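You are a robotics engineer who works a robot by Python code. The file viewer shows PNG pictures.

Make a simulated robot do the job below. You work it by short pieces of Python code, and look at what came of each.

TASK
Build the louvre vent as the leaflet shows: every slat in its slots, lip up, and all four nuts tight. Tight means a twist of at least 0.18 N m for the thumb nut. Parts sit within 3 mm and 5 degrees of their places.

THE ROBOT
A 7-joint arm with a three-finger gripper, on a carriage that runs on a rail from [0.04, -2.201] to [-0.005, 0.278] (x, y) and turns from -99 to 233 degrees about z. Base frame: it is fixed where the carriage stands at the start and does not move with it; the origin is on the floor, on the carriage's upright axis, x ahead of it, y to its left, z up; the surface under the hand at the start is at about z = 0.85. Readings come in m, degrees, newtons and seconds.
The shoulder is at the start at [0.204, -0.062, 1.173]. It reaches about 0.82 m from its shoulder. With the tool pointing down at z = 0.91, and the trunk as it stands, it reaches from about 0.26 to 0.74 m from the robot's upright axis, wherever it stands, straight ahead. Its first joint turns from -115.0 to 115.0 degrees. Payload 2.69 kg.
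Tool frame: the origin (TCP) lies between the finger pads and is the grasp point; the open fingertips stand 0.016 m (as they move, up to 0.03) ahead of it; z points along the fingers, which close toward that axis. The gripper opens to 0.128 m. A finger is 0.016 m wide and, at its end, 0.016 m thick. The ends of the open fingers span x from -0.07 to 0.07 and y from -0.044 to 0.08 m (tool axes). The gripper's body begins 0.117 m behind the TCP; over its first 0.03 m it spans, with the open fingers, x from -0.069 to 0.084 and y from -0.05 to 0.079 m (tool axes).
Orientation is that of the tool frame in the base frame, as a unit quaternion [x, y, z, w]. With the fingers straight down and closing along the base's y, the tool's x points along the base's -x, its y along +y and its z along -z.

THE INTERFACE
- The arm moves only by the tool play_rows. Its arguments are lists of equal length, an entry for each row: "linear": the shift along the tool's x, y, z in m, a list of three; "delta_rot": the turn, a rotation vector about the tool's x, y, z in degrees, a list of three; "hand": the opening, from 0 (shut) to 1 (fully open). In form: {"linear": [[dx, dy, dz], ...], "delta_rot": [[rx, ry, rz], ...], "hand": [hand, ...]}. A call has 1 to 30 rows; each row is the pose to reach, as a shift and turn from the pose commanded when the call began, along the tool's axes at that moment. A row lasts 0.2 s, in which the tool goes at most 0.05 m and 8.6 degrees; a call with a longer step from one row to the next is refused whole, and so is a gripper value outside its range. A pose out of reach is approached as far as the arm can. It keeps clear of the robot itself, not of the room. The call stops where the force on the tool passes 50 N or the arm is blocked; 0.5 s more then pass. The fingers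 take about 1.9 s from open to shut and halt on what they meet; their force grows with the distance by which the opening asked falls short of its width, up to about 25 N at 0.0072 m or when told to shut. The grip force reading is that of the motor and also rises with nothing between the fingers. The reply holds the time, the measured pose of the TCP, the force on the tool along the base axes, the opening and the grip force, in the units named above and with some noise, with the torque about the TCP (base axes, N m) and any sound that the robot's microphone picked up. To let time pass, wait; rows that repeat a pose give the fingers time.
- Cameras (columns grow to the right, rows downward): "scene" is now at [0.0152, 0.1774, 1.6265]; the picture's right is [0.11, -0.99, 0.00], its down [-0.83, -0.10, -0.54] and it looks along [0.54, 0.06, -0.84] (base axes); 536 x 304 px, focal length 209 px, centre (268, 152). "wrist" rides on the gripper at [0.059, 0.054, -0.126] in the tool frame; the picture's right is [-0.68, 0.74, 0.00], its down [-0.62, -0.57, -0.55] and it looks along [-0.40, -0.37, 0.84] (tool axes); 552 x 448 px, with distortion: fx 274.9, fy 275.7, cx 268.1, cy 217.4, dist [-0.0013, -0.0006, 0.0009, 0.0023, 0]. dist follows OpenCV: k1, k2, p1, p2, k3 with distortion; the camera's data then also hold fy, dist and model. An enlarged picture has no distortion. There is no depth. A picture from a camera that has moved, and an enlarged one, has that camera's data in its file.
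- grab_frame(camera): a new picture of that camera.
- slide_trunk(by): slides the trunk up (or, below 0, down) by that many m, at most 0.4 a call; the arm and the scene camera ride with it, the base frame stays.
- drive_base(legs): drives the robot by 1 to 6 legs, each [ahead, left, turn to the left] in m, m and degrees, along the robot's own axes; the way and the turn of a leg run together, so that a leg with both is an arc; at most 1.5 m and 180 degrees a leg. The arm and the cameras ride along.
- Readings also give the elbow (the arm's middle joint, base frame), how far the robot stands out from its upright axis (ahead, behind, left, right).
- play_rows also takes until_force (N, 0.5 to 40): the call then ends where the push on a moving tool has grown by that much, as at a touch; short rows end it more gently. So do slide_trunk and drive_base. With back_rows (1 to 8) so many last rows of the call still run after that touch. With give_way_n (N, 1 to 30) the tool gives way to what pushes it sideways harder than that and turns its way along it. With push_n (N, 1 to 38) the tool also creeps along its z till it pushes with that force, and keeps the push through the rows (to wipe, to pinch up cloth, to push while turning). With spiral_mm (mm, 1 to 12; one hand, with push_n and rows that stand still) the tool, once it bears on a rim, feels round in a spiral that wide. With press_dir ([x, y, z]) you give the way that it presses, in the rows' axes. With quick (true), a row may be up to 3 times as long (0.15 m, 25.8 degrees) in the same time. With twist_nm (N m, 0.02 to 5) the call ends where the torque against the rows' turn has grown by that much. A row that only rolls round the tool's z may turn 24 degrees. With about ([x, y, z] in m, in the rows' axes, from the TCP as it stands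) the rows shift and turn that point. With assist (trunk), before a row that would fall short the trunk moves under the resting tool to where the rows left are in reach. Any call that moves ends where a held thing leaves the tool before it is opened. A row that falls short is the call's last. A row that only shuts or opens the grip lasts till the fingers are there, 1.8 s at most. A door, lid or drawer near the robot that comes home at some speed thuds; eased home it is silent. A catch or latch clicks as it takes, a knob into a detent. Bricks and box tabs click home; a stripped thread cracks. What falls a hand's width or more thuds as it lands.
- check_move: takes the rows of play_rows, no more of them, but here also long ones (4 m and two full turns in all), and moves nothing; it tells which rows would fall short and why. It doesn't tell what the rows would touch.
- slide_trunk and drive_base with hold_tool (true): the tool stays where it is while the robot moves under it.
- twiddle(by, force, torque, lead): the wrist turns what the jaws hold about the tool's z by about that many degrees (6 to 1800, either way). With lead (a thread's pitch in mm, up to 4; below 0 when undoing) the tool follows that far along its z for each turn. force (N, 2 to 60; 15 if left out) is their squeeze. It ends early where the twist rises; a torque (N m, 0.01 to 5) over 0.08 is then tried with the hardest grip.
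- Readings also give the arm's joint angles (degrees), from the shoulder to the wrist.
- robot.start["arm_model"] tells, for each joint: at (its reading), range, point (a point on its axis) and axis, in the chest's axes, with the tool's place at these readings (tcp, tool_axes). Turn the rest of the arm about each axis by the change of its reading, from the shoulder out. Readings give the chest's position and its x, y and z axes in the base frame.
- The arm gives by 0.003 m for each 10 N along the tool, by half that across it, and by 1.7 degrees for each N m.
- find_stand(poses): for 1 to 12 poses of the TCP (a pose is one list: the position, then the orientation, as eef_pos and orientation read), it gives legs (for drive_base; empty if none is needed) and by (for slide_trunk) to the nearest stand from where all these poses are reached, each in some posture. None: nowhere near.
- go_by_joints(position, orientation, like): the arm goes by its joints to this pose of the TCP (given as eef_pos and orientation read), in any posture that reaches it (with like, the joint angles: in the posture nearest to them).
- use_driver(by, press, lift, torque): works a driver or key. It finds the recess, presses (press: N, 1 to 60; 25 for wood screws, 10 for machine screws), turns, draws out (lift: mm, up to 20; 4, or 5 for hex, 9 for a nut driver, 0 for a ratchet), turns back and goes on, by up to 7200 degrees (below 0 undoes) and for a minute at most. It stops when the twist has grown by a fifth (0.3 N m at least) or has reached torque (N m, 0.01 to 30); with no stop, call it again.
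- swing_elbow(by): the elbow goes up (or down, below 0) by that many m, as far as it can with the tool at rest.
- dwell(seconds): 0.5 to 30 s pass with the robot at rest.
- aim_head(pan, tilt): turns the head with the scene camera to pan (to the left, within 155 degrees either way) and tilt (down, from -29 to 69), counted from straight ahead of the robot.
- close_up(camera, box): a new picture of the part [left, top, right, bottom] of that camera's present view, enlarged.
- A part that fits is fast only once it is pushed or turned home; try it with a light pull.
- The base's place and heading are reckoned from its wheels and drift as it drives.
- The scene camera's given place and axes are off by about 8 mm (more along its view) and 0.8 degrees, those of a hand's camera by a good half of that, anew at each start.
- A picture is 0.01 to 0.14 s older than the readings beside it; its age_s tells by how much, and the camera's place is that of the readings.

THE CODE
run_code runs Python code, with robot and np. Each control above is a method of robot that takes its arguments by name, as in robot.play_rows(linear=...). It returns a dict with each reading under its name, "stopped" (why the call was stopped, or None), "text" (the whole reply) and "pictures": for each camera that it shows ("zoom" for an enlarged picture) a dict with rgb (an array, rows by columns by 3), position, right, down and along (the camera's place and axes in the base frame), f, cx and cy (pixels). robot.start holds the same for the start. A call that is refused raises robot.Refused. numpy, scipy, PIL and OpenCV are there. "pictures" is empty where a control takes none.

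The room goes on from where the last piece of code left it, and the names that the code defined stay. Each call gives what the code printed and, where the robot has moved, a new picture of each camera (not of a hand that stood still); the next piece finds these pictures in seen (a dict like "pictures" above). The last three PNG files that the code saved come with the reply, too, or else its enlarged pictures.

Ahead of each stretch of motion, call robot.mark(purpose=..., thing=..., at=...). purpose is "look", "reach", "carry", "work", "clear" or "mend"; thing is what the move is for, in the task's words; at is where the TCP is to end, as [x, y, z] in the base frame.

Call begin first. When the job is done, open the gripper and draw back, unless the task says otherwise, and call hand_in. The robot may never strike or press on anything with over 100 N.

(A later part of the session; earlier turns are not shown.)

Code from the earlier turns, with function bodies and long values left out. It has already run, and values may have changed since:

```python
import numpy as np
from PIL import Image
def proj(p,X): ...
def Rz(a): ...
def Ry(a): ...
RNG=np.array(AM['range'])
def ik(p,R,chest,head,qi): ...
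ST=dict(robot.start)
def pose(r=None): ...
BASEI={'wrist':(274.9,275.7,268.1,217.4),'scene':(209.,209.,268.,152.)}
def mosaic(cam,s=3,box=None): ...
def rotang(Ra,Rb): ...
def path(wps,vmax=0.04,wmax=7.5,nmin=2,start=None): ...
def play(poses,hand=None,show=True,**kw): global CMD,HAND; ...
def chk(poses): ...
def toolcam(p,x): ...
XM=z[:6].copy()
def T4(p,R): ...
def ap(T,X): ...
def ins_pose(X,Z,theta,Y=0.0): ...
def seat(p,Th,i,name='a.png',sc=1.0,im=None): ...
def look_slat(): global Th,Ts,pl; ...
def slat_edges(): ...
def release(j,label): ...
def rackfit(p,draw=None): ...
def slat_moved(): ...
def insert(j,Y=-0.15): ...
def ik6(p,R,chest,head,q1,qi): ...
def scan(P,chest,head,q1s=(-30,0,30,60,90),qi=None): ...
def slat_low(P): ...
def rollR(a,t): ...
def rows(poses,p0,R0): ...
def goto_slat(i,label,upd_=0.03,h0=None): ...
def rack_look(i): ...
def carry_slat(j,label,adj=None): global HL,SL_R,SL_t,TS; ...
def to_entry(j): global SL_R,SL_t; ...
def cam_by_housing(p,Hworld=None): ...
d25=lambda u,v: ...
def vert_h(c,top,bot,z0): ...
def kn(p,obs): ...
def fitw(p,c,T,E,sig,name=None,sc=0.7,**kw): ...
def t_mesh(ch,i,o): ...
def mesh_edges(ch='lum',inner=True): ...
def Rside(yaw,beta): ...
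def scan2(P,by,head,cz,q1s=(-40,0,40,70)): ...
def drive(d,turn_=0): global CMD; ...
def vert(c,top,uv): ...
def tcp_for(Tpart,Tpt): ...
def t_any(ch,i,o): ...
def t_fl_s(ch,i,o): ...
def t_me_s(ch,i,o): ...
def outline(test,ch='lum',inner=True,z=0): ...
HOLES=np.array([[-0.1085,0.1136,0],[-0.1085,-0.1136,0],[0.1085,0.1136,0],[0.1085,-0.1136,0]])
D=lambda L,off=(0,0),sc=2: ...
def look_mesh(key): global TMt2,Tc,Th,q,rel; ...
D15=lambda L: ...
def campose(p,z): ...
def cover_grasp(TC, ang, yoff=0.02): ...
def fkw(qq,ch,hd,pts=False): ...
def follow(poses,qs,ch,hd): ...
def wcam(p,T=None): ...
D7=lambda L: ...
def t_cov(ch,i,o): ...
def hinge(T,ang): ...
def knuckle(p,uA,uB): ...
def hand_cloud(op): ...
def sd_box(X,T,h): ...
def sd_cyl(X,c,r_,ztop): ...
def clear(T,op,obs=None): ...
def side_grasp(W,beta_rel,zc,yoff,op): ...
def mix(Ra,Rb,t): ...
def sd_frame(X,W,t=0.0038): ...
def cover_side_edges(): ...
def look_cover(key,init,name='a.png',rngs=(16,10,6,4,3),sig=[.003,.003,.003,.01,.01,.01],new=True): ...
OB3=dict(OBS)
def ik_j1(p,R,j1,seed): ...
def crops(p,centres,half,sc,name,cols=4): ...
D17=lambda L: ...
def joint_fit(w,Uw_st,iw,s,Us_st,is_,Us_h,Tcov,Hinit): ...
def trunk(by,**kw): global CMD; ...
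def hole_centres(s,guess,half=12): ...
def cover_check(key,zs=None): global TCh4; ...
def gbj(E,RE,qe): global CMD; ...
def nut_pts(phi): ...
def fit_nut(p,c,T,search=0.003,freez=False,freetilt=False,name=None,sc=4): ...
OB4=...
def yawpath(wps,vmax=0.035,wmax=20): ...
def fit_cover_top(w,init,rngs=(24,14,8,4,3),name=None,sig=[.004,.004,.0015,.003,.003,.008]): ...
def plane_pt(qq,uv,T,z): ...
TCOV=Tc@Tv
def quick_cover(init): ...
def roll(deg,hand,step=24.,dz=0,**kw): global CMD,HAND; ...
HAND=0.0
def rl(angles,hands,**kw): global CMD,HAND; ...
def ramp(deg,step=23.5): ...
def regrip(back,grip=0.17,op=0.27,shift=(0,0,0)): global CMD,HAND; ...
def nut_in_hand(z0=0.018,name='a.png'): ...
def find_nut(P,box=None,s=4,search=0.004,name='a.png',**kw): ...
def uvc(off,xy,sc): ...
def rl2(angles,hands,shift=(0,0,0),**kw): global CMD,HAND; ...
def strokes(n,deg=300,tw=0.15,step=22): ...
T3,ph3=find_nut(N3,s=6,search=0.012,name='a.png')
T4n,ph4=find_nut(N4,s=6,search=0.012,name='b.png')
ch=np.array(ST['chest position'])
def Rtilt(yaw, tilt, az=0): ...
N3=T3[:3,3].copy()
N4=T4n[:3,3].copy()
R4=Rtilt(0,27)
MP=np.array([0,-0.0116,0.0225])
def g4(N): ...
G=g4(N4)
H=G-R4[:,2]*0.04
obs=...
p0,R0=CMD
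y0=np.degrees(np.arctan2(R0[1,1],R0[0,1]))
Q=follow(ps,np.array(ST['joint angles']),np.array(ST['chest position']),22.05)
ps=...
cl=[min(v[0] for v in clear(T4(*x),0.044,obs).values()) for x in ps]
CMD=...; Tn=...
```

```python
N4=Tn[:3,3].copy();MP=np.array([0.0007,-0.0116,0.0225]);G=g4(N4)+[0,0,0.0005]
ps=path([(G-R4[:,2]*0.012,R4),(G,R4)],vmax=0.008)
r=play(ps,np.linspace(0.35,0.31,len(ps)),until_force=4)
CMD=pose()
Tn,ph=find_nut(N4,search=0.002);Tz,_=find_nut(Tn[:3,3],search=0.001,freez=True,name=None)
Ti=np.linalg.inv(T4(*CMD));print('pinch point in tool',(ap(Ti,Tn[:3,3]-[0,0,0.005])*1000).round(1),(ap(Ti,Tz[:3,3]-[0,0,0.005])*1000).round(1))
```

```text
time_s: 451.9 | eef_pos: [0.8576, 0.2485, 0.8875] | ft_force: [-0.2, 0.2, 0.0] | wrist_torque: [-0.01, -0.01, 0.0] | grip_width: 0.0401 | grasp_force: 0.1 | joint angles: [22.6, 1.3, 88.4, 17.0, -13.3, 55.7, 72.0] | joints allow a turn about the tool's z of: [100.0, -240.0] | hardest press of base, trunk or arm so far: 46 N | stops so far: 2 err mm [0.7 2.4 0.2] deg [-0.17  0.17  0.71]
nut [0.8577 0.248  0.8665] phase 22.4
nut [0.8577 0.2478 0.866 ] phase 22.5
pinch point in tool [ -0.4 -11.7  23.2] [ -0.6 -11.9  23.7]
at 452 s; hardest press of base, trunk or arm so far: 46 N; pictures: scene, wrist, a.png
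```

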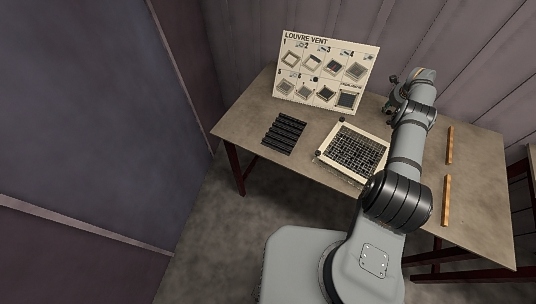

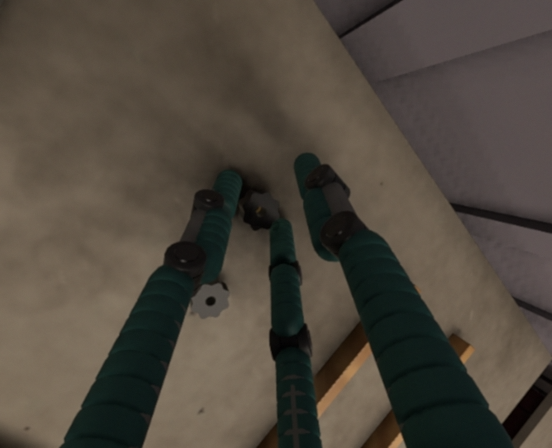

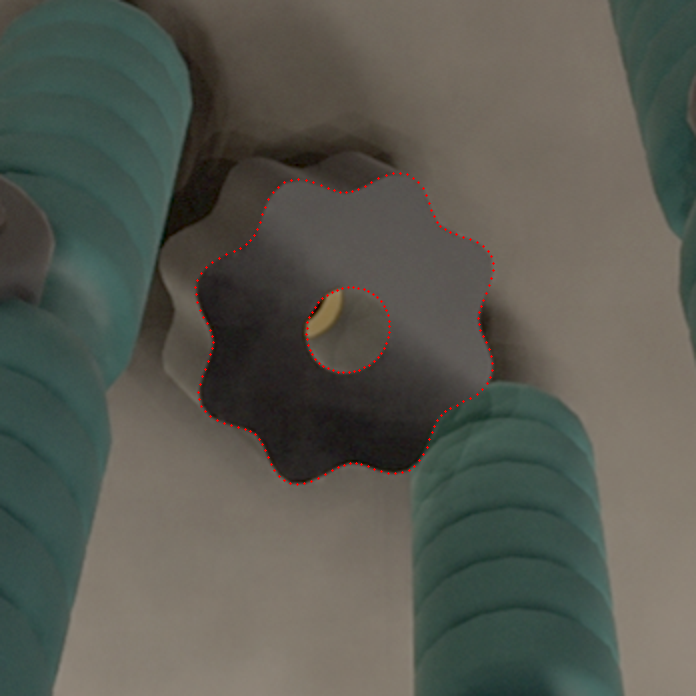

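```python
r=play([CMD],0.205)
def nut_tool(Tinit,name='a.png',search=0.002,s=6):
    c0=toolcam(dict(f=BASEI['wrist'][0],cx=BASEI['wrist'][2],cy=BASEI['wrist'][3]),XM);u=proj(c0,Tinit[:3,3])[0]
    bw,bh=552/s,448/s;x0=u[0]-bw/2;y0=u[1]-bh/2
    p=mosaic('wrist',s,(x0,y0,x0+bw,y0+bh));c=toolcam(p,XM)
    Tn,ph=fit_nut(p,c,Tinit,search=search,freez=True,freetilt=True,name=name)
    Tw=T4(*pose())@Tn
    print('nut top tool',(Tn[:3,3]*1000).round(1),'world',Tw[:3,3].round(4),'axis world deg',np.degrees(Tw[:2,2]).round(1),'phase',round(ph,1));return Tn,p,c
Tt,p,c=nut_tool(np.linalg.inv(T4(*pose()))@Tn)
```

```text
time_s: 453.0 | eef_pos: [0.8579, 0.2471, 0.8871] | ft_force: [0.3, -0.5, -0.2] | mean force: [0.01, -0.02, 0.18] | wrist_torque: [-0.03, -0.05, 0.01] | grip_width: 0.0294 | grasp_force: 7.6 | joint angles: [22.8, 1.1, 88.5, 16.8, -13.3, 55.7, 71.9] | joints allow a turn about the tool's z of: [100.0, -240.0] | hardest press of base, trunk or arm so far: 46 N | stops so far: 2 err mm [ 0.3 -1.4 -0.4] deg [ 0.04 -0.16 -0.16]
nut top tool [  0.7 -10.   19.4] world [0.8577 0.2477 0.8653] axis world deg [-0.5  0.6] phase 23.0
at 453 s; hardest press of base, trunk or arm so far: 46 N; pictures: scene, wrist, a.png
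```

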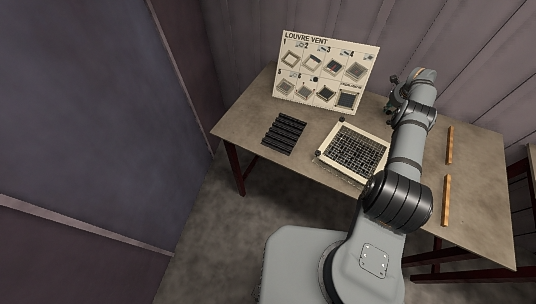

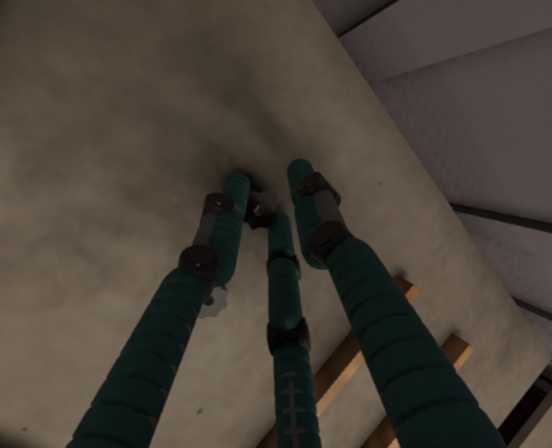

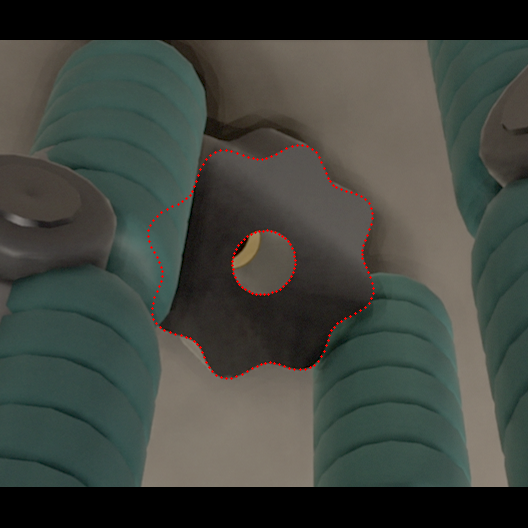

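```python
CMD=pose();p0=CMD[0].copy()
r=play([CMD],0.178)
SF=np.array([0.6180,0.2062,0.9144])
robot.mark(purpose='carry',thing='thumb nut',at=(SF+[0,0,0.029]).tolist())
r=play(path([(p0+[-0.004,0,0.014],R4)],vmax=0.01),0.178)
Tt2,p,c=nut_tool(Tt)
```

```text
time_s: 458.2 | eef_pos: [0.8579, 0.2472, 0.8871] | ft_force: [-0.3, 0.0, -0.6] | mean force: [-0.03, 0.07, -0.11] | wrist_torque: [0.05, -0.01, -0.02] | grip_width: 0.0286 | grasp_force: 14.8 | joint angles: [22.8, 1.1, 88.5, 16.8, -13.3, 55.7, 71.9] | joints allow a turn about the tool's z of: [100.0, -240.0] | hardest press of base, trunk or arm so far: 46 N | stops so far: 2 err mm [0.  0.1 0. ] deg [0. 0. 0.]
time_s: 459.7 | eef_pos: [0.8534, 0.2489, 0.9006] | ft_force: [-0.8, -0.4, -0.6] | wrist_torque: [0.0, -0.02, 0.02] | grip_width: 0.0286 | grasp_force: 14.3 | joint angles: [25.7, -2.8, 81.4, 30.3, -12.0, 48.0, 76.2] | joints allow a turn about the tool's z of: [100.0, -250.0] | hardest press of base, trunk or arm so far: 46 N | stops so far: 2 err mm [-0.5  1.8 -0.5] deg [-0.02  0.01  0.08]
nut top tool [ 0.9 -9.7 18.9] world [0.8533 0.2498 0.8794] axis world deg [-1.2 -0.5] phase 23.0
at 461 s; hardest press of base, trunk or arm so far: 46 N; pictures: scene, wrist, a.png
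```

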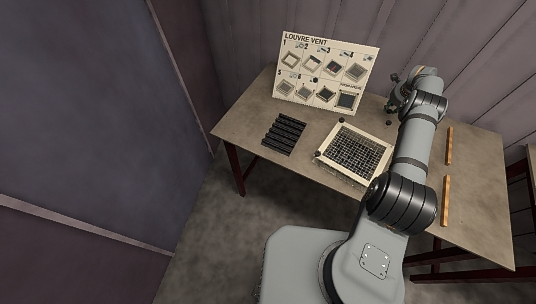

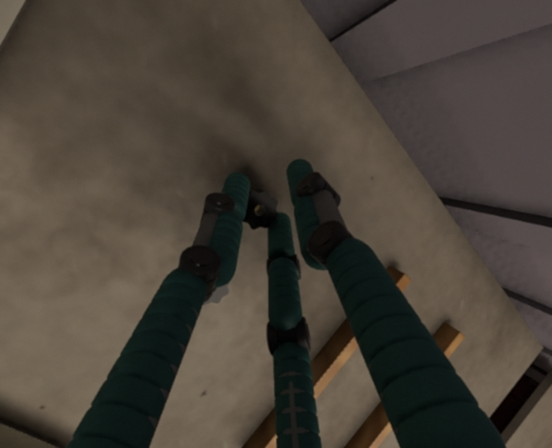

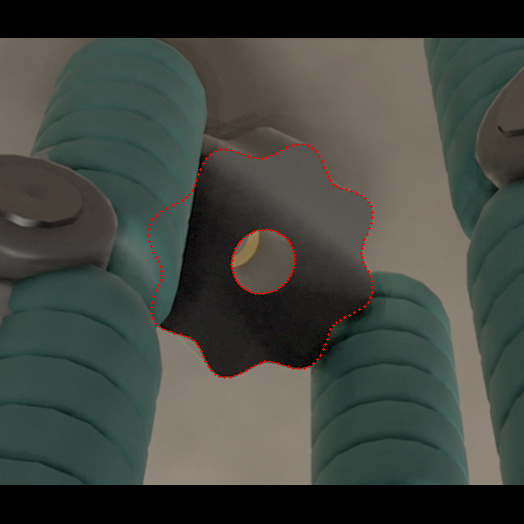

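```python
CMD=pose();ch=np.array(ST['chest position']);qn=np.array(ST['joint angles'])
nb=ap(Tt2,np.array([0,0,-0.0155]));print(nb*1000)
def plan(az):
    Rt=Rz(az)@R4;off=Rz(az+227)@np.array([0.02,0,0])
    hov=SF+off+[0,0,0.035]-Rt@nb;fin=SF-[0,0,0.007]-Rt@nb
    p0=CMD[0]
    ps=path([(p0+[-0.03,-0.002,0.035],Rz(az*0.12)@R4),(hov+[0.07,0.008,0.0],Rz(az*0.72)@R4),(hov,Rt)],vmax=0.03,wmax=6.5)
    return ps,hov,fin,Rt
for az in (0,45,70,90,110):
    ps,hov,fin,Rt=plan(az)
    Q=follow(ps+[(fin,Rt)],qn,ch,22.05);print(az,len(ps),Q[[len(Q)//2,-2,-1]].round(0).tolist(),Q[:,7].max().round(2),chk(ps+[(fin,Rt)]))
```

```text
[  1.0247 -16.4459  32.8376]
0 12 [[38.0, -14.0, 40.0, 102.0, 2.0, 13.0, 80.0, 0.0], [53.0, -32.0, 28.0, 128.0, 10.0, -4.0, 83.0, 0.0], [52.0, -34.0, 37.0, 126.0, 12.0, -11.0, 87.0, 0.0]] 0.0 every row is in reach
45 11 [[63.0, -38.0, 47.0, 87.0, 24.0, 32.0, 22.0, 0.0], [80.0, -52.0, 41.0, 98.0, 35.0, 35.0, -6.0, 0.0], [83.0, -58.0, 48.0, 97.0, 44.0, 29.0, -10.0, 0.0]] 0.0 every row is in reach
70 14 [[60.0, -32.0, 53.0, 73.0, 20.0, 45.0, 10.0, 0.0], [72.0, -40.0, 49.0, 81.0, 20.0, 59.0, -29.0, 0.0], [74.0, -45.0, 53.0, 85.0, 27.0, 50.0, -31.0, 0.0]] 0.0 every row is in reach
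90 16 [[58.0, -28.0, 58.0, 62.0, 15.0, 58.0, -3.0, 0.0], [65.0, -32.0, 57.0, 65.0, 6.0, 80.0, -47.0, 0.0], [68.0, -36.0, 58.0, 72.0, 13.0, 69.0, -47.0, 0.0]] 0.0 every row is in reach
110 19 [[53.0, -22.0, 64.0, 49.0, 9.0, 74.0, -18.0, 0.0], [54.0, -20.0, 66.0, 44.0, -9.0, 103.0, -69.0, 0.0], [60.0, -28.0, 65.0, 56.0, -2.0, 89.0, -66.0, 0.0]] 0.0 every row is in reach
at 471 s; hardest press of base, trunk or arm so far: 46 N; pictures: scene, wrist
```

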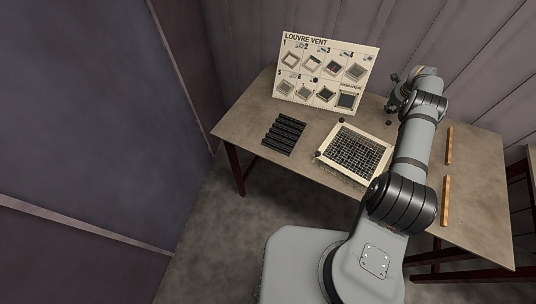

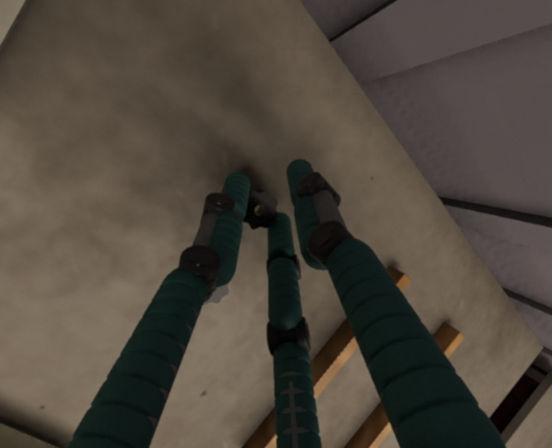

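```python
ps,hov,fin,Rt=plan(85)
print(min(min(v[0] for k,v in clear(T4(*x),0.03,obs).items() if k!='N4') for x in ps))
r=play(ps,0.178);CMD=pose()
init=np.linalg.inv(T4(*CMD))@TCOV
w=mosaic('wrist',2,(60,0,336,224));Tc=fit_cover_top(w,init,rngs=(14,8,4,3,2),name='b.png',sig=[.003,.003,.0015,.003,.003,.008])
p=mosaic('wrist',6,(215,150,307,224.6));c=toolcam(p,XM)
tip=np.r_[HOLES[3][:2],0.0109]
u=proj(c,ap(Tc,np.array([tip,HOLES[3]])));print(u)
Image.fromarray(np.clip(255*(p['rgb']/255.)**0.7,0,255).astype(np.uint8)).resize((1104,894),Image.BICUBIC).save('a.png')
offs=crops(p,[u[0]],50,8,'c.png',1);print(offs)
```

```text
22.2
time_s: 476.7 | eef_pos: [0.6328, 0.1922, 0.9882] | ft_force: [0.0, -0.5, 0.1] | wrist_torque: [-0.01, 0.06, -0.03] | grip_width: 0.0286 | grasp_force: 15.2 | joint angles: [65.2, -31.6, 52.8, 71.1, 9.9, 73.9, -42.6] | joints allow a turn about the tool's z of: [220.0, -130.0] | hardest press of base, trunk or arm so far: 46 N | stops so far: 2 err mm [0.4 1.2 2.1] deg [-0.02 -0.22 -0.48]
cover shift [-1.  -2.8  1.5] [-0.01 -0.06  0.17] {0: (63, 0.2), 2: (66, 0.2), 5: (46, 0.0)}
[[114.6094 138.0314]
 [ 96.7358 130.5662]]
[(65, 88)]
at 480 s; hardest press of base, trunk or arm so far: 46 N; pictures: scene, wrist, b.png, a.png, c.png
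```

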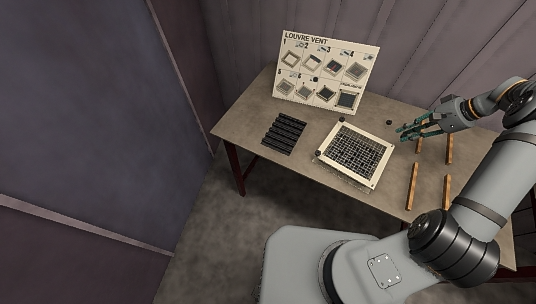

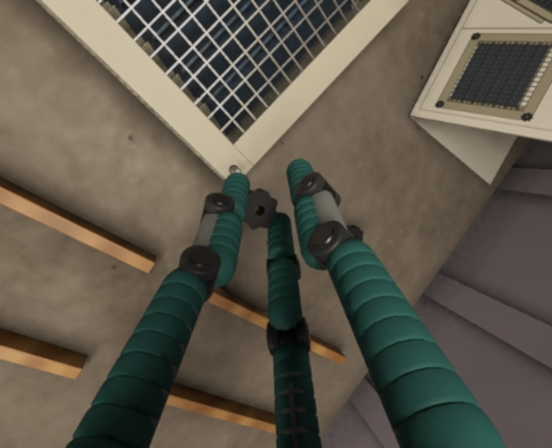

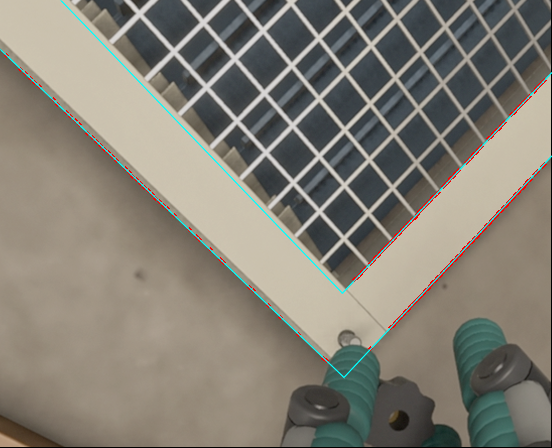

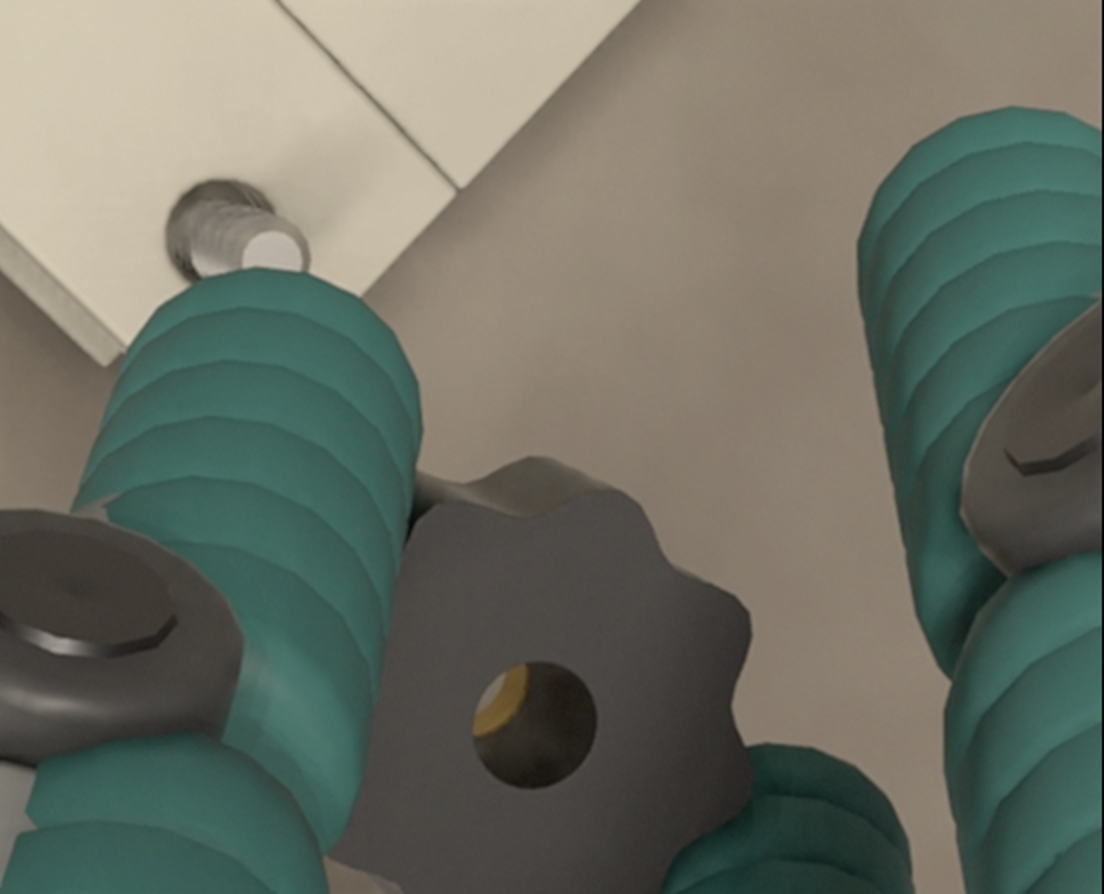

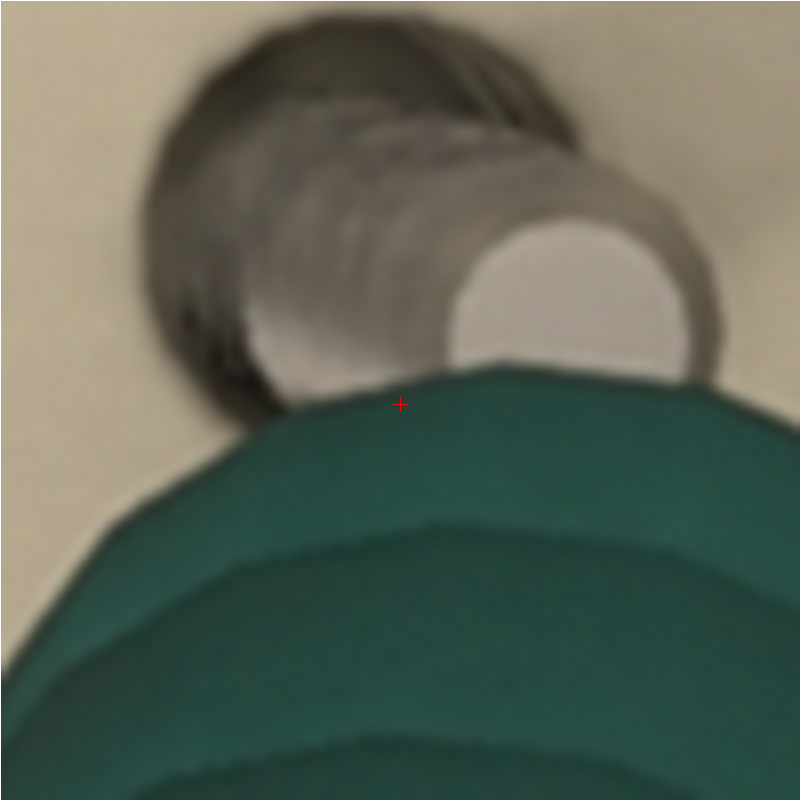

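```python
hh=plane_pt(c,uvc(offs[0],(367,236),8),Tc,0.0);print((hh-HOLES[3])*1000)
Tc=fit_cover_top(w,Tc@T4(hh-HOLES[3],np.eye(3)),rngs=(3,2,2),name='b.png',sig=[.002,.002,.002,.003,.003,.008])
hh=plane_pt(c,uvc(offs[0],(367,236),8),Tc,0.0);print((hh-HOLES[3])*1000)
SC4=plane_pt(c,uvc(offs[0],(570,338),8),Tc,0.0109);print('stud in cover',(SC4*1000).round(1),'tool',(ap(Tc,SC4)*1000).round(1))
Tw=T4(*CMD)@Tc;Sw=ap(Tw,SC4);print(Sw,Tw[:3,2])
Tt3,ph=fit_nut(p,c,Tt2,search=0.001,freez=True,freetilt=True,name='a.png');print((Tt3[:3,3]*1000).round(1),'axis in cover deg',np.degrees((np.linalg.inv(Tc)@Tt3)[:2,2]).round(1),ph)
nb=ap(Tt3,np.array([0,0,-0.0155]));print(nb*1000)
```

```text
[0.0947 2.5954 0.    ]
cover shift [-0.1 -0.4 -0.2] [ 0.02 -0.04  0.01] {0: (67, 0.2), 2: (64, 0.2), 5: (91, -0.1), 7: (63, -0.1)}
[0.0825 0.3897 0.    ]
stud in cover [ 109.8 -113.1   10.9] tool [ 15.3 -21.4  70.7]
[0.6191 0.2066 0.9154] [-0.0016  0.0003  1.    ]
[ 0.9 -9.8 18.9] axis in cover deg [ 1.2 -0.5] 23.183416282075402
[  1.2479 -16.6746  32.7722]
at 480 s; hardest press of base, trunk or arm so far: 46 N; pictures: b.png, a.png
```

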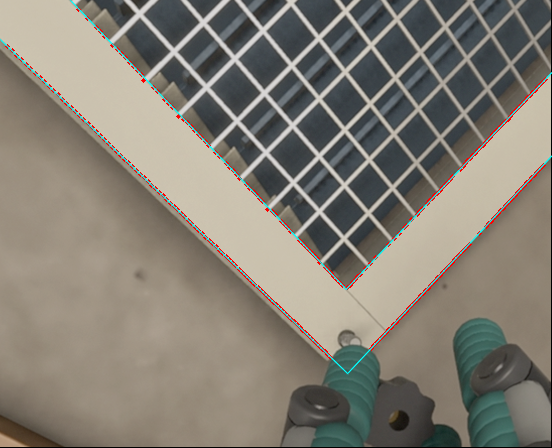

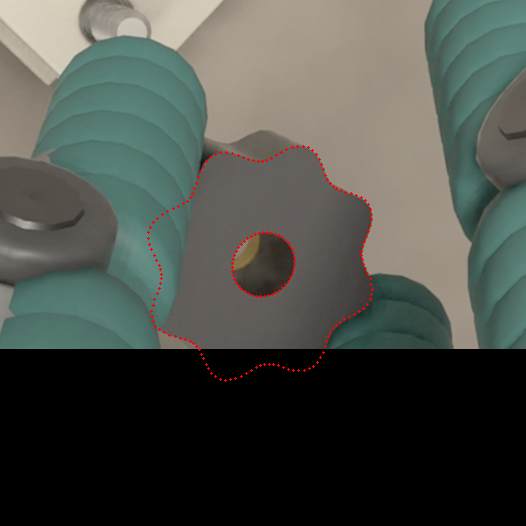

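```python
nb=np.array([0.001,-0.0165,0.0328])
tgt=Sw+[0,0,0.003]-Rt@nb
r=play(path([(tgt+[0.001,-0.001,0.012],Rt),(tgt,Rt)],vmax=0.015),0.178);CMD=pose()
init=np.linalg.inv(T4(*CMD))@Tw
w=mosaic('wrist',2,(100,0,376,224));Tc2=fit_cover_top(w,init,rngs=(4,3,2,2),name='b.png',sig=[.002,.002,.0012,.002,.002,.004])
d=ap(np.linalg.inv(Tc2),nb)-SC4;print('nut bottom minus stud tip, cover frame',(d*1000).round(2))
print('axis',np.degrees((np.linalg.inv(Tc2)@Tt3)[:2,2]).round(1))
```

```text
time_s: 483.1 | eef_pos: [0.6195, 0.2061, 0.9534] | ft_force: [-0.9, -0.4, -0.3] | wrist_torque: [0.02, 0.01, 0.0] | grip_width: 0.0286 | grasp_force: 14.4 | joint angles: [68.1, -36.7, 54.3, 76.3, 15.1, 65.9, -42.7] | joints allow a turn about the tool's z of: [220.0, -130.0] | hardest press of base, trunk or arm so far: 46 N | stops so far: 2 err mm [-0.5 -0.3 -1.7] deg [-0.05 -0.13  0.14]
cover shift [-0.7 -0.1 -1.1] [0.   0.02 0.09] {0: (51, -0.1), 2: (79, -0.1), 5: (59, -0.0), 7: (64, 0.0)}
nut bottom minus stud tip, cover frame [ 0.13 -0.46  2.36]
axis [ 1.2 -0.5]
at 484 s; hardest press of base, trunk or arm so far: 46 N; pictures: scene, wrist, b.png
```

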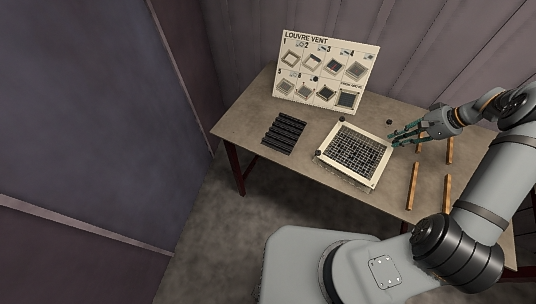

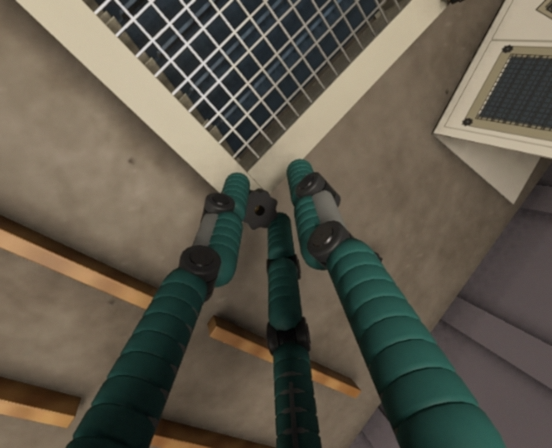

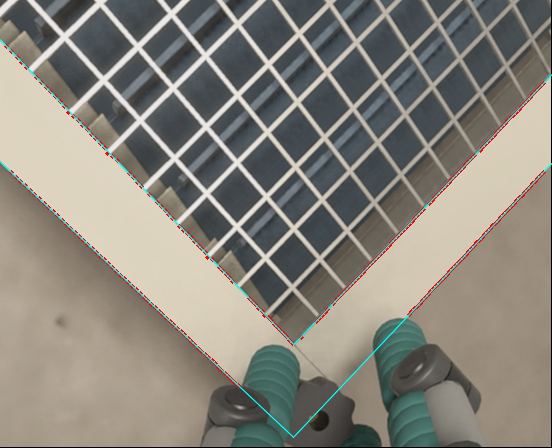

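```python
Tw2=T4(*CMD)@Tc2;top=CMD[0]-Tw2[:3,:3]@d;Rk=CMD[1]
ps=[(top+[0,0,0.001],Rk)]+[(top-[0,0,x],Rk) for x in (0.0005,0.002,0.0035,0.005,0.0065,0.008)]
r=play(ps,0.178,until_force=3);CMD=pose()
print(((top-CMD[0])*1000).round(1))
init=np.linalg.inv(T4(*CMD))@Tw2
w=mosaic('wrist',2,(100,0,376,224));Tc3=fit_cover_top(w,init,rngs=(4,3,2,2),name='b.png',sig=[.002,.002,.0012,.002,.002,.004])
Tt4,p,c=nut_tool(Tt3,search=0.001)
print('nut bottom minus stud tip',((ap(np.linalg.inv(Tc3)@Tt4,np.array([0,0,-0.0155]))-SC4)*1000).round(2),((ap(np.linalg.inv(Tc3),nb)-SC4)*1000).round(2))
```

```text
time_s: 488.5 | eef_pos: [0.6196, 0.2063, 0.9444] | ft_force: [0.0, -0.5, -1.9] | wrist_torque: [0.0, -0.01, 0.03] | grip_width: 0.0286 | grasp_force: 14.6 | joint angles: [68.1, -36.8, 55.5, 76.5, 16.0, 64.4, -43.1] | joints allow a turn about the tool's z of: [220.0, -130.0] | hardest press of base, trunk or arm so far: 46 N | stops so far: 2 | stopped in row 7: the force on the tool changed by as much as was asked; the commanded pose now lies on the row's line, as far along as the tool got err mm [ 0.2 -0.3  1.4] deg [ 0.02 -0.2  -0.17]
[-0.2  0.3  6.6]
cover shift [ 0.4 -0.   0.6] [ 0.01 -0.01 -0.31] {0: (46, 0.1), 2: (77, 0.0), 5: (55, -0.0), 7: (48, 0.1)}
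nut top tool [ 0.9 -9.7 18.8] world [0.6188 0.2062 0.9232] axis world deg [ 0.7 -0.1] phase 23.2
nut bottom minus stud tip [ 0.37  0.06 -7.23] [ 0.56  0.4  -7.28]
at 491 s; hardest press of base, trunk or arm so far: 46 N; pictures: scene, wrist, b.png, a.png
```

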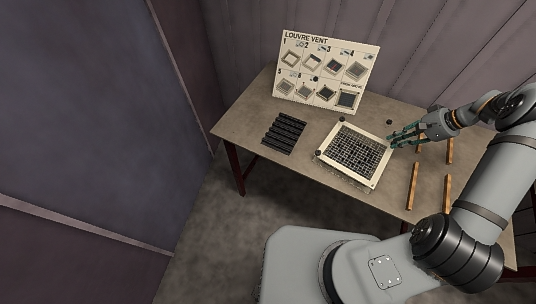

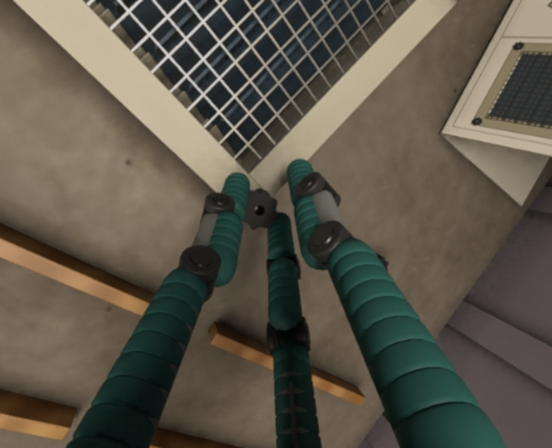

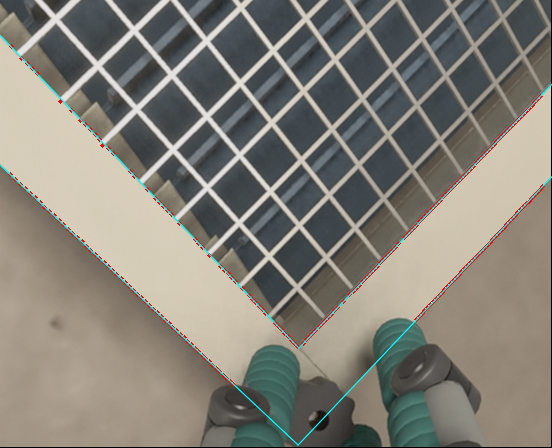

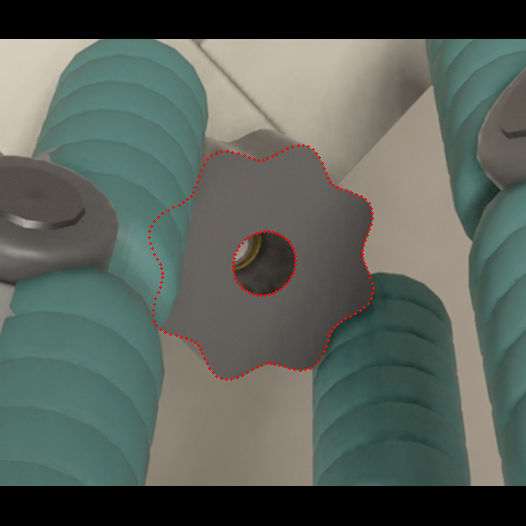

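```python
NT=(T4(*CMD)@Tt4)[:3,3];Tw3=T4(*CMD)@Tc3;SFw=ap(Tw3,SC4);print(NT,SFw)
ax=(NT[:2]+SFw[:2])/2
ob={'nut':lambda X:sd_cyl(X,np.r_[ax,NT[2]],0.0129,NT[2]),'cover':lambda X:sd_box(X,Tw3@T4([0,0,-0.02],np.eye(3)),[0.1185,0.1236,0.02])}
def vt(yaw,z): R=Rside(yaw,90);return (np.r_[ax,z]-R@np.array([0.0007,0.0002,0]),R)
zv=NT[2]+0.0178
mid=(vt(100,zv+0.004)[0]+[0,0.000,0],Rtilt(100,13,90))
ps=path([mid,vt(125,zv+0.001),vt(205,zv)],vmax=0.02,wmax=7.3)
hs=np.interp(np.arange(len(ps)),[0,len(ps)*0.45,len(ps)-1],[0.38,0.38,0.28])
print([clear(T4(*x),h*0.128,ob) for x,h in list(zip([CMD]+ps,[0.38]+list(hs)))[:9]]);print(clear(T4(*ps[-1]),0.036,ob),len(ps),chk(ps))
```

```text
[0.6188 0.2062 0.9232] [0.6182 0.2062 0.915 ]
[{'nut': (6.0, 'Bpad'), 'cover': (4.1, 'Bpad')}, {'nut': (6.0, 'Bpad'), 'cover': (4.2, 'Bpad')}, {'nut': (6.0, 'Bpad'), 'cover': (4.8, 'Bpad')}, {'nut': (6.5, 'Bpad'), 'cover': (6.7, 'Bpad')}, {'nut': (7.4, 'Bpad'), 'cover': (8.5, 'Bpad')}, {'nut': (8.1, 'Bpad'), 'cover': (10.1, 'Bpad')}, {'nut': (9.0, 'Bpad'), 'cover': (12.0, 'Bpad')}, {'nut': (10.0, 'Bpad'), 'cover': (9.6, 'Apad')}, {'nut': (10.9, 'Bpad'), 'cover': (7.9, 'Apad')}]
{'nut': (4.6, 'Bpad'), 'cover': (7.0, 'Cpad')} 20 every row is in reach
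at 494 s; hardest press of base, trunk or arm so far: 46 N; pictures: scene, wrist
```

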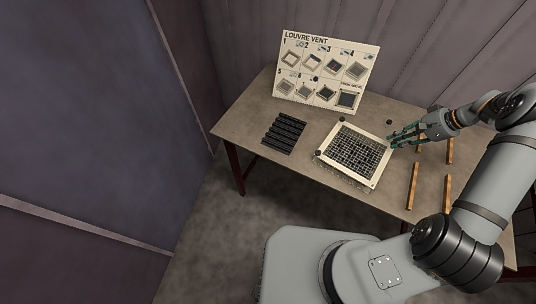

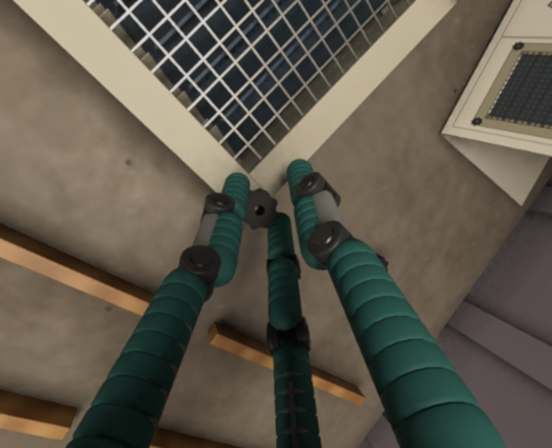

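```python
mid=(vt(100,zv+0.007)[0],Rtilt(100,13,90))
ps=path([mid,vt(125,zv+0.005),vt(205,zv)],vmax=0.02,wmax=6.5)
hs=np.interp(np.arange(len(ps)),[0,len(ps)*0.5,len(ps)-1],[0.40,0.40,0.29])
robot.mark(purpose='reach',thing='thumb nut',at=ps[-1][0].tolist())
r=play([CMD]+ps,[0.40]+list(hs));CMD=pose()
Tt5,p,c=nut_tool(T4(np.array([0.0007,0.0002,0.018]),np.diag([1.,-1,-1])),search=0.003)
```

```text
time_s: 500.2 | eef_pos: [0.6172, 0.2085, 0.9415] | ft_force: [0.5, -0.2, -0.2] | wrist_torque: [-0.03, 0.02, 0.0] | grip_width: 0.037 | grasp_force: 0.0 | joint angles: [62.2, -45.7, 52.0, 77.0, -16.3, 60.2, -125.8] | joints allow a turn about the tool's z of: [300.0, -40.0] | hardest press of base, trunk or arm so far: 46 N | stops so far: 2 err mm [-1.2  1.5  0.5] deg [-0.2   0.54  0.32]
nut top tool [ 3.3  0.  20.1] world [0.6184 0.2054 0.9214] axis world deg [-0.2  0.1] phase 37.8
at 500 s; hardest press of base, trunk or arm so far: 46 N; pictures: scene, wrist, a.png
```

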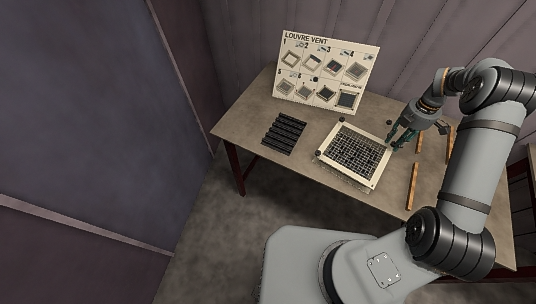

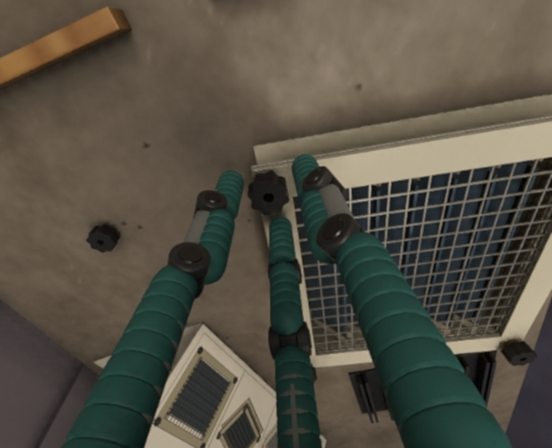

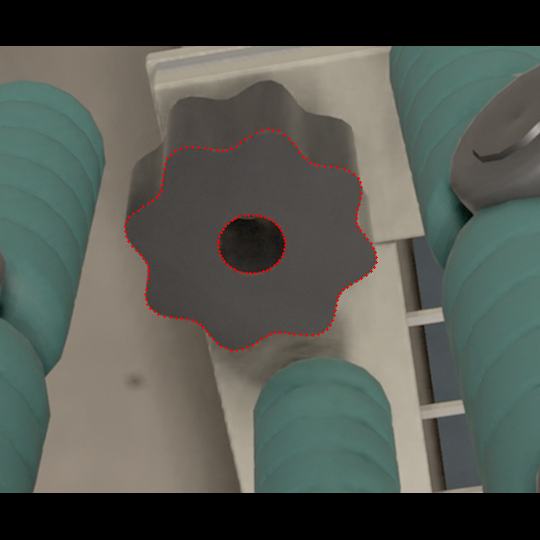

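```python
tg=CMD[0]+CMD[1]@np.array([0.0028,0.0,0.0008])
robot.mark(purpose='work',thing='thumb nut',at=[tg[0],tg[1],0.939])
Rv=Rside(205,90)
r=play([(tg,Rv),(tg,Rv),(tg,Rv)],[0.25,0.25,0.14]);CMD=pose()
if np.linalg.norm(r['ft_force'])<6:
    a=ramp(260,step=21);r=rl(a,[HAND]*len(a),push_n=3,twist_nm=0.2)
Tt5,p,c=nut_tool(T4(np.array([0.0007,0.0002,0.019]),np.diag([1.,-1,-1])),search=0.002)
```

```text
time_s: 501.7 | eef_pos: [0.6194, 0.2059, 0.9418] | ft_force: [-0.1, 1.4, -0.2] | mean force: [0.1, 0.14, 0.11] | wrist_torque: [0.0, 0.01, 0.03] | grip_width: 0.0243 | grasp_force: 19.1 | joint angles: [63.0, -46.1, 51.9, 77.6, -15.4, 58.8, -125.4] | joints allow a turn about the tool's z of: [300.0, -40.0] | hardest press of base, trunk or arm so far: 46 N | stops so far: 2 err mm [ 1.  -0.1  1.1] deg [ 0.29 -0.18 -0.35]
t 504.9 p [0.6198, 0.2061, 0.9393] F [1.1, 0.8, 3.6] Tq [0.01, -0.01, 0.0] w 0.0243 18.8 q [44.1, -21.8, 47.0, 89.1, -13.2, 50.9, 131.3] [40.0, -300.0] | None []
nut top tool [ 0.9  0.9 17.9] world [0.6212 0.2059 0.9214] axis world deg [-0.6  0.1] phase 37.8
at 505 s; hardest press of base, trunk or arm so far: 46 N; pictures: scene, wrist, a.png
```

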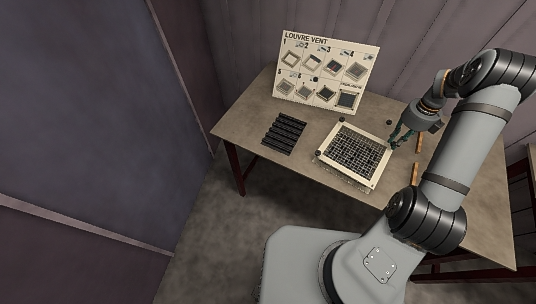

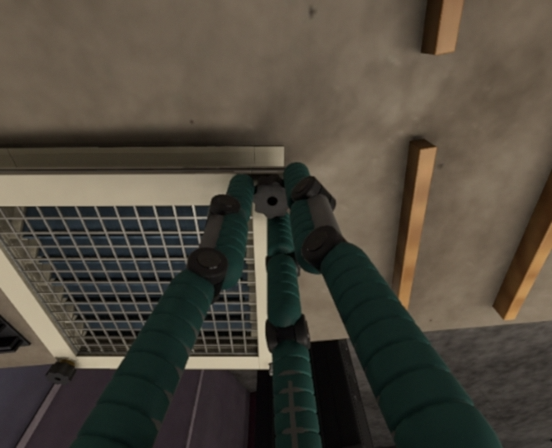

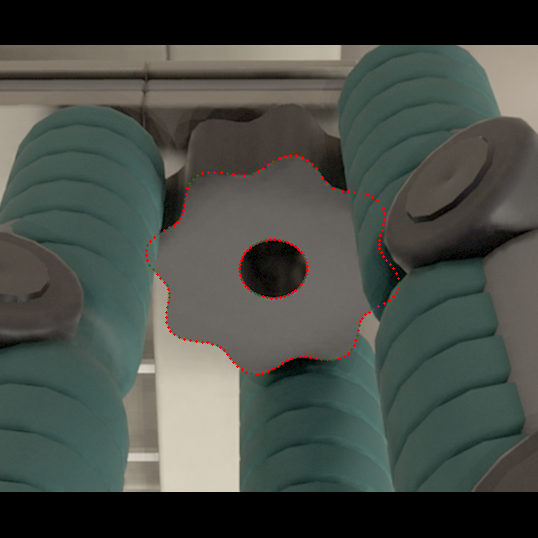

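```python
r,tot=strokes(4,275)
Tn,ph,p=nut_in_hand(0.020)
```

```text
regrip t 509.3 p [0.621, 0.2056, 0.9375] F [-0.6, -0.3, 0.3] Tq [-0.02, -0.02, 0.01] w 0.0246 14.2 q7 -141.9 [320.0, -30.0] | None
t 513.0 p [0.6201, 0.2043, 0.9382] F [-1.3, -0.6, -3.4] Tq [0.01, -0.12, 0.03] w 0.0244 13.4 q [44.5, -22.2, 47.2, 88.6, -13.4, 51.4, 131.1] [40.0, -300.0] | None []
regrip t 517.7 p [0.6205, 0.2054, 0.9388] F [2.5, -0.8, -0.1] Tq [-0.02, -0.02, -0.01] w 0.0244 14.4 q7 -141.0 [320.0, -30.0] | None
t 520.9 p [0.6205, 0.2058, 0.9388] F [2.4, 1.9, 0.9] Tq [0.0, -0.04, -0.01] w 0.0244 13.5 q [44.0, -21.6, 46.7, 89.1, -13.3, 51.3, 131.1] [40.0, -300.0] | None []
regrip t 525.7 p [0.6194, 0.2066, 0.939] F [0.4, 0.1, 2.7] Tq [0.05, 0.02, -0.07] w 0.0244 14.4 q7 -141.6 [320.0, -30.0] | None
t 528.9 p [0.6189, 0.2058, 0.9391] F [-1.5, 1.4, -0.9] Tq [-0.01, 0.01, -0.01] w 0.0244 13.7 q [45.2, -23.3, 47.3, 88.2, -13.4, 51.7, 131.6] [40.0, -300.0] | None []
regrip t 533.5 p [0.619, 0.2055, 0.9389] F [0.0, 0.7, 0.5] Tq [0.03, 0.0, 0.0] w 0.0247 14.3 q7 -141.6 [320.0, -30.0] | None
t 536.7 p [0.6194, 0.2042, 0.9374] F [2.7, 0.3, 0.3] Tq [0.04, -0.16, 0.02] w 0.0247 14.1 q [45.0, -22.9, 46.9, 88.6, -13.3, 51.5, 131.4] [40.0, -300.0] | None []
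turned 1101
nut top in tool [ 0.48  0.15 19.77] phase 16.1
at 537 s; hardest press of base, trunk or arm so far: 46 N; pictures: scene, wrist, a.png
```

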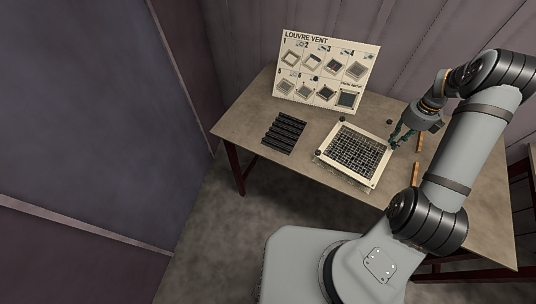

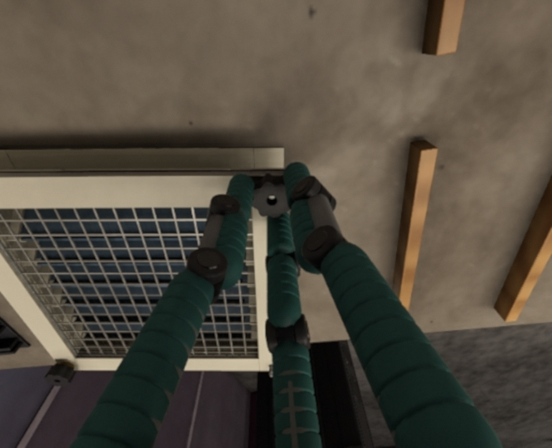

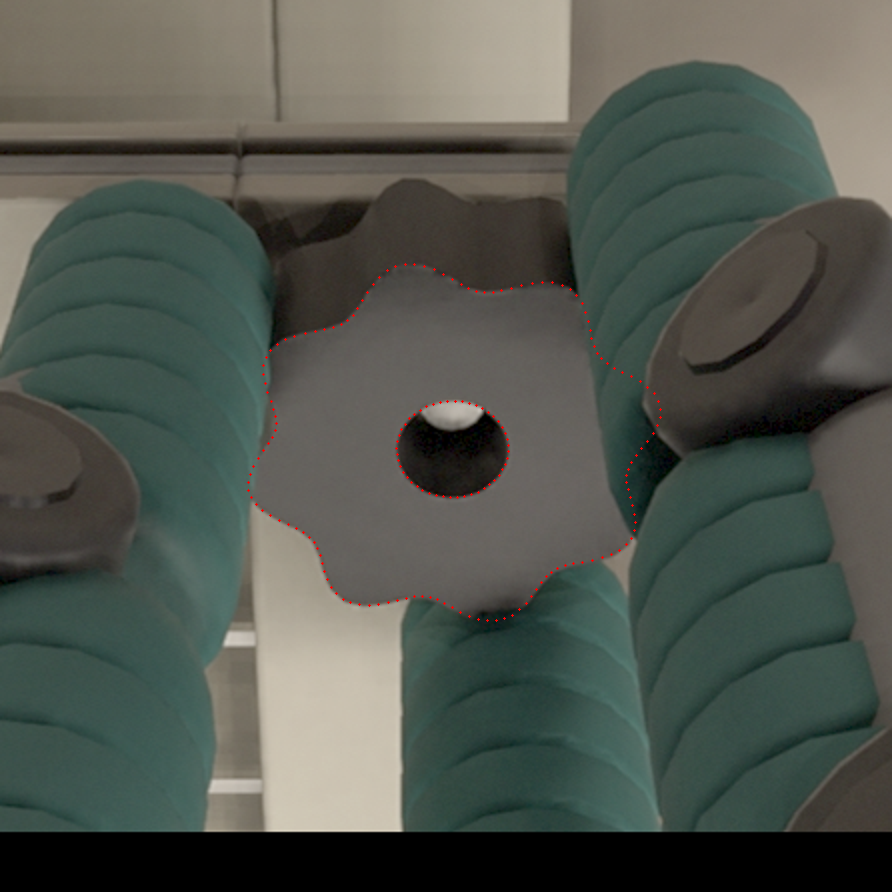

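```python
def finish(back=275,fast=90):
    r=regrip(back,grip=0.0);R0=pose()[1]
    a=list(np.linspace(0,fast,7)[1:]) if fast else []
    a=a+[fast+5.5*k for k in range(1,31-len(a))]
    r=rl(a,[0]*len(a),twist_nm=0.31)
    print('turned',round(rotang(R0,pose()[1])));return r
r=finish()
Tn,ph2,p=nut_in_hand(0.021)
```

```text
regrip t 541.0 p [0.6198, 0.2046, 0.9388] F [1.2, 0.0, 0.0] Tq [-0.02, -0.02, 0.0] w 0.0244 24.4 q7 -141.3 [320.0, -30.0] | None
t 548.2 p [0.6178, 0.2064, 0.9382] F [-0.4, 0.9, 0.4] Tq [0.08, -0.05, -0.21] w 0.0244 24.9 q [53.7, -34.4, 49.4, 83.9, -14.0, 54.3, 4.0] [170.0, -170.0] | stopped in row 17: the torque grew by the amount asked; the commanded pose is now the measured one []
turned 146
nut top in tool [ 0.2   0.36 20.31] phase 7.3
at 548 s; hardest press of base, trunk or arm so far: 46 N; pictures: scene, wrist, a.png
```

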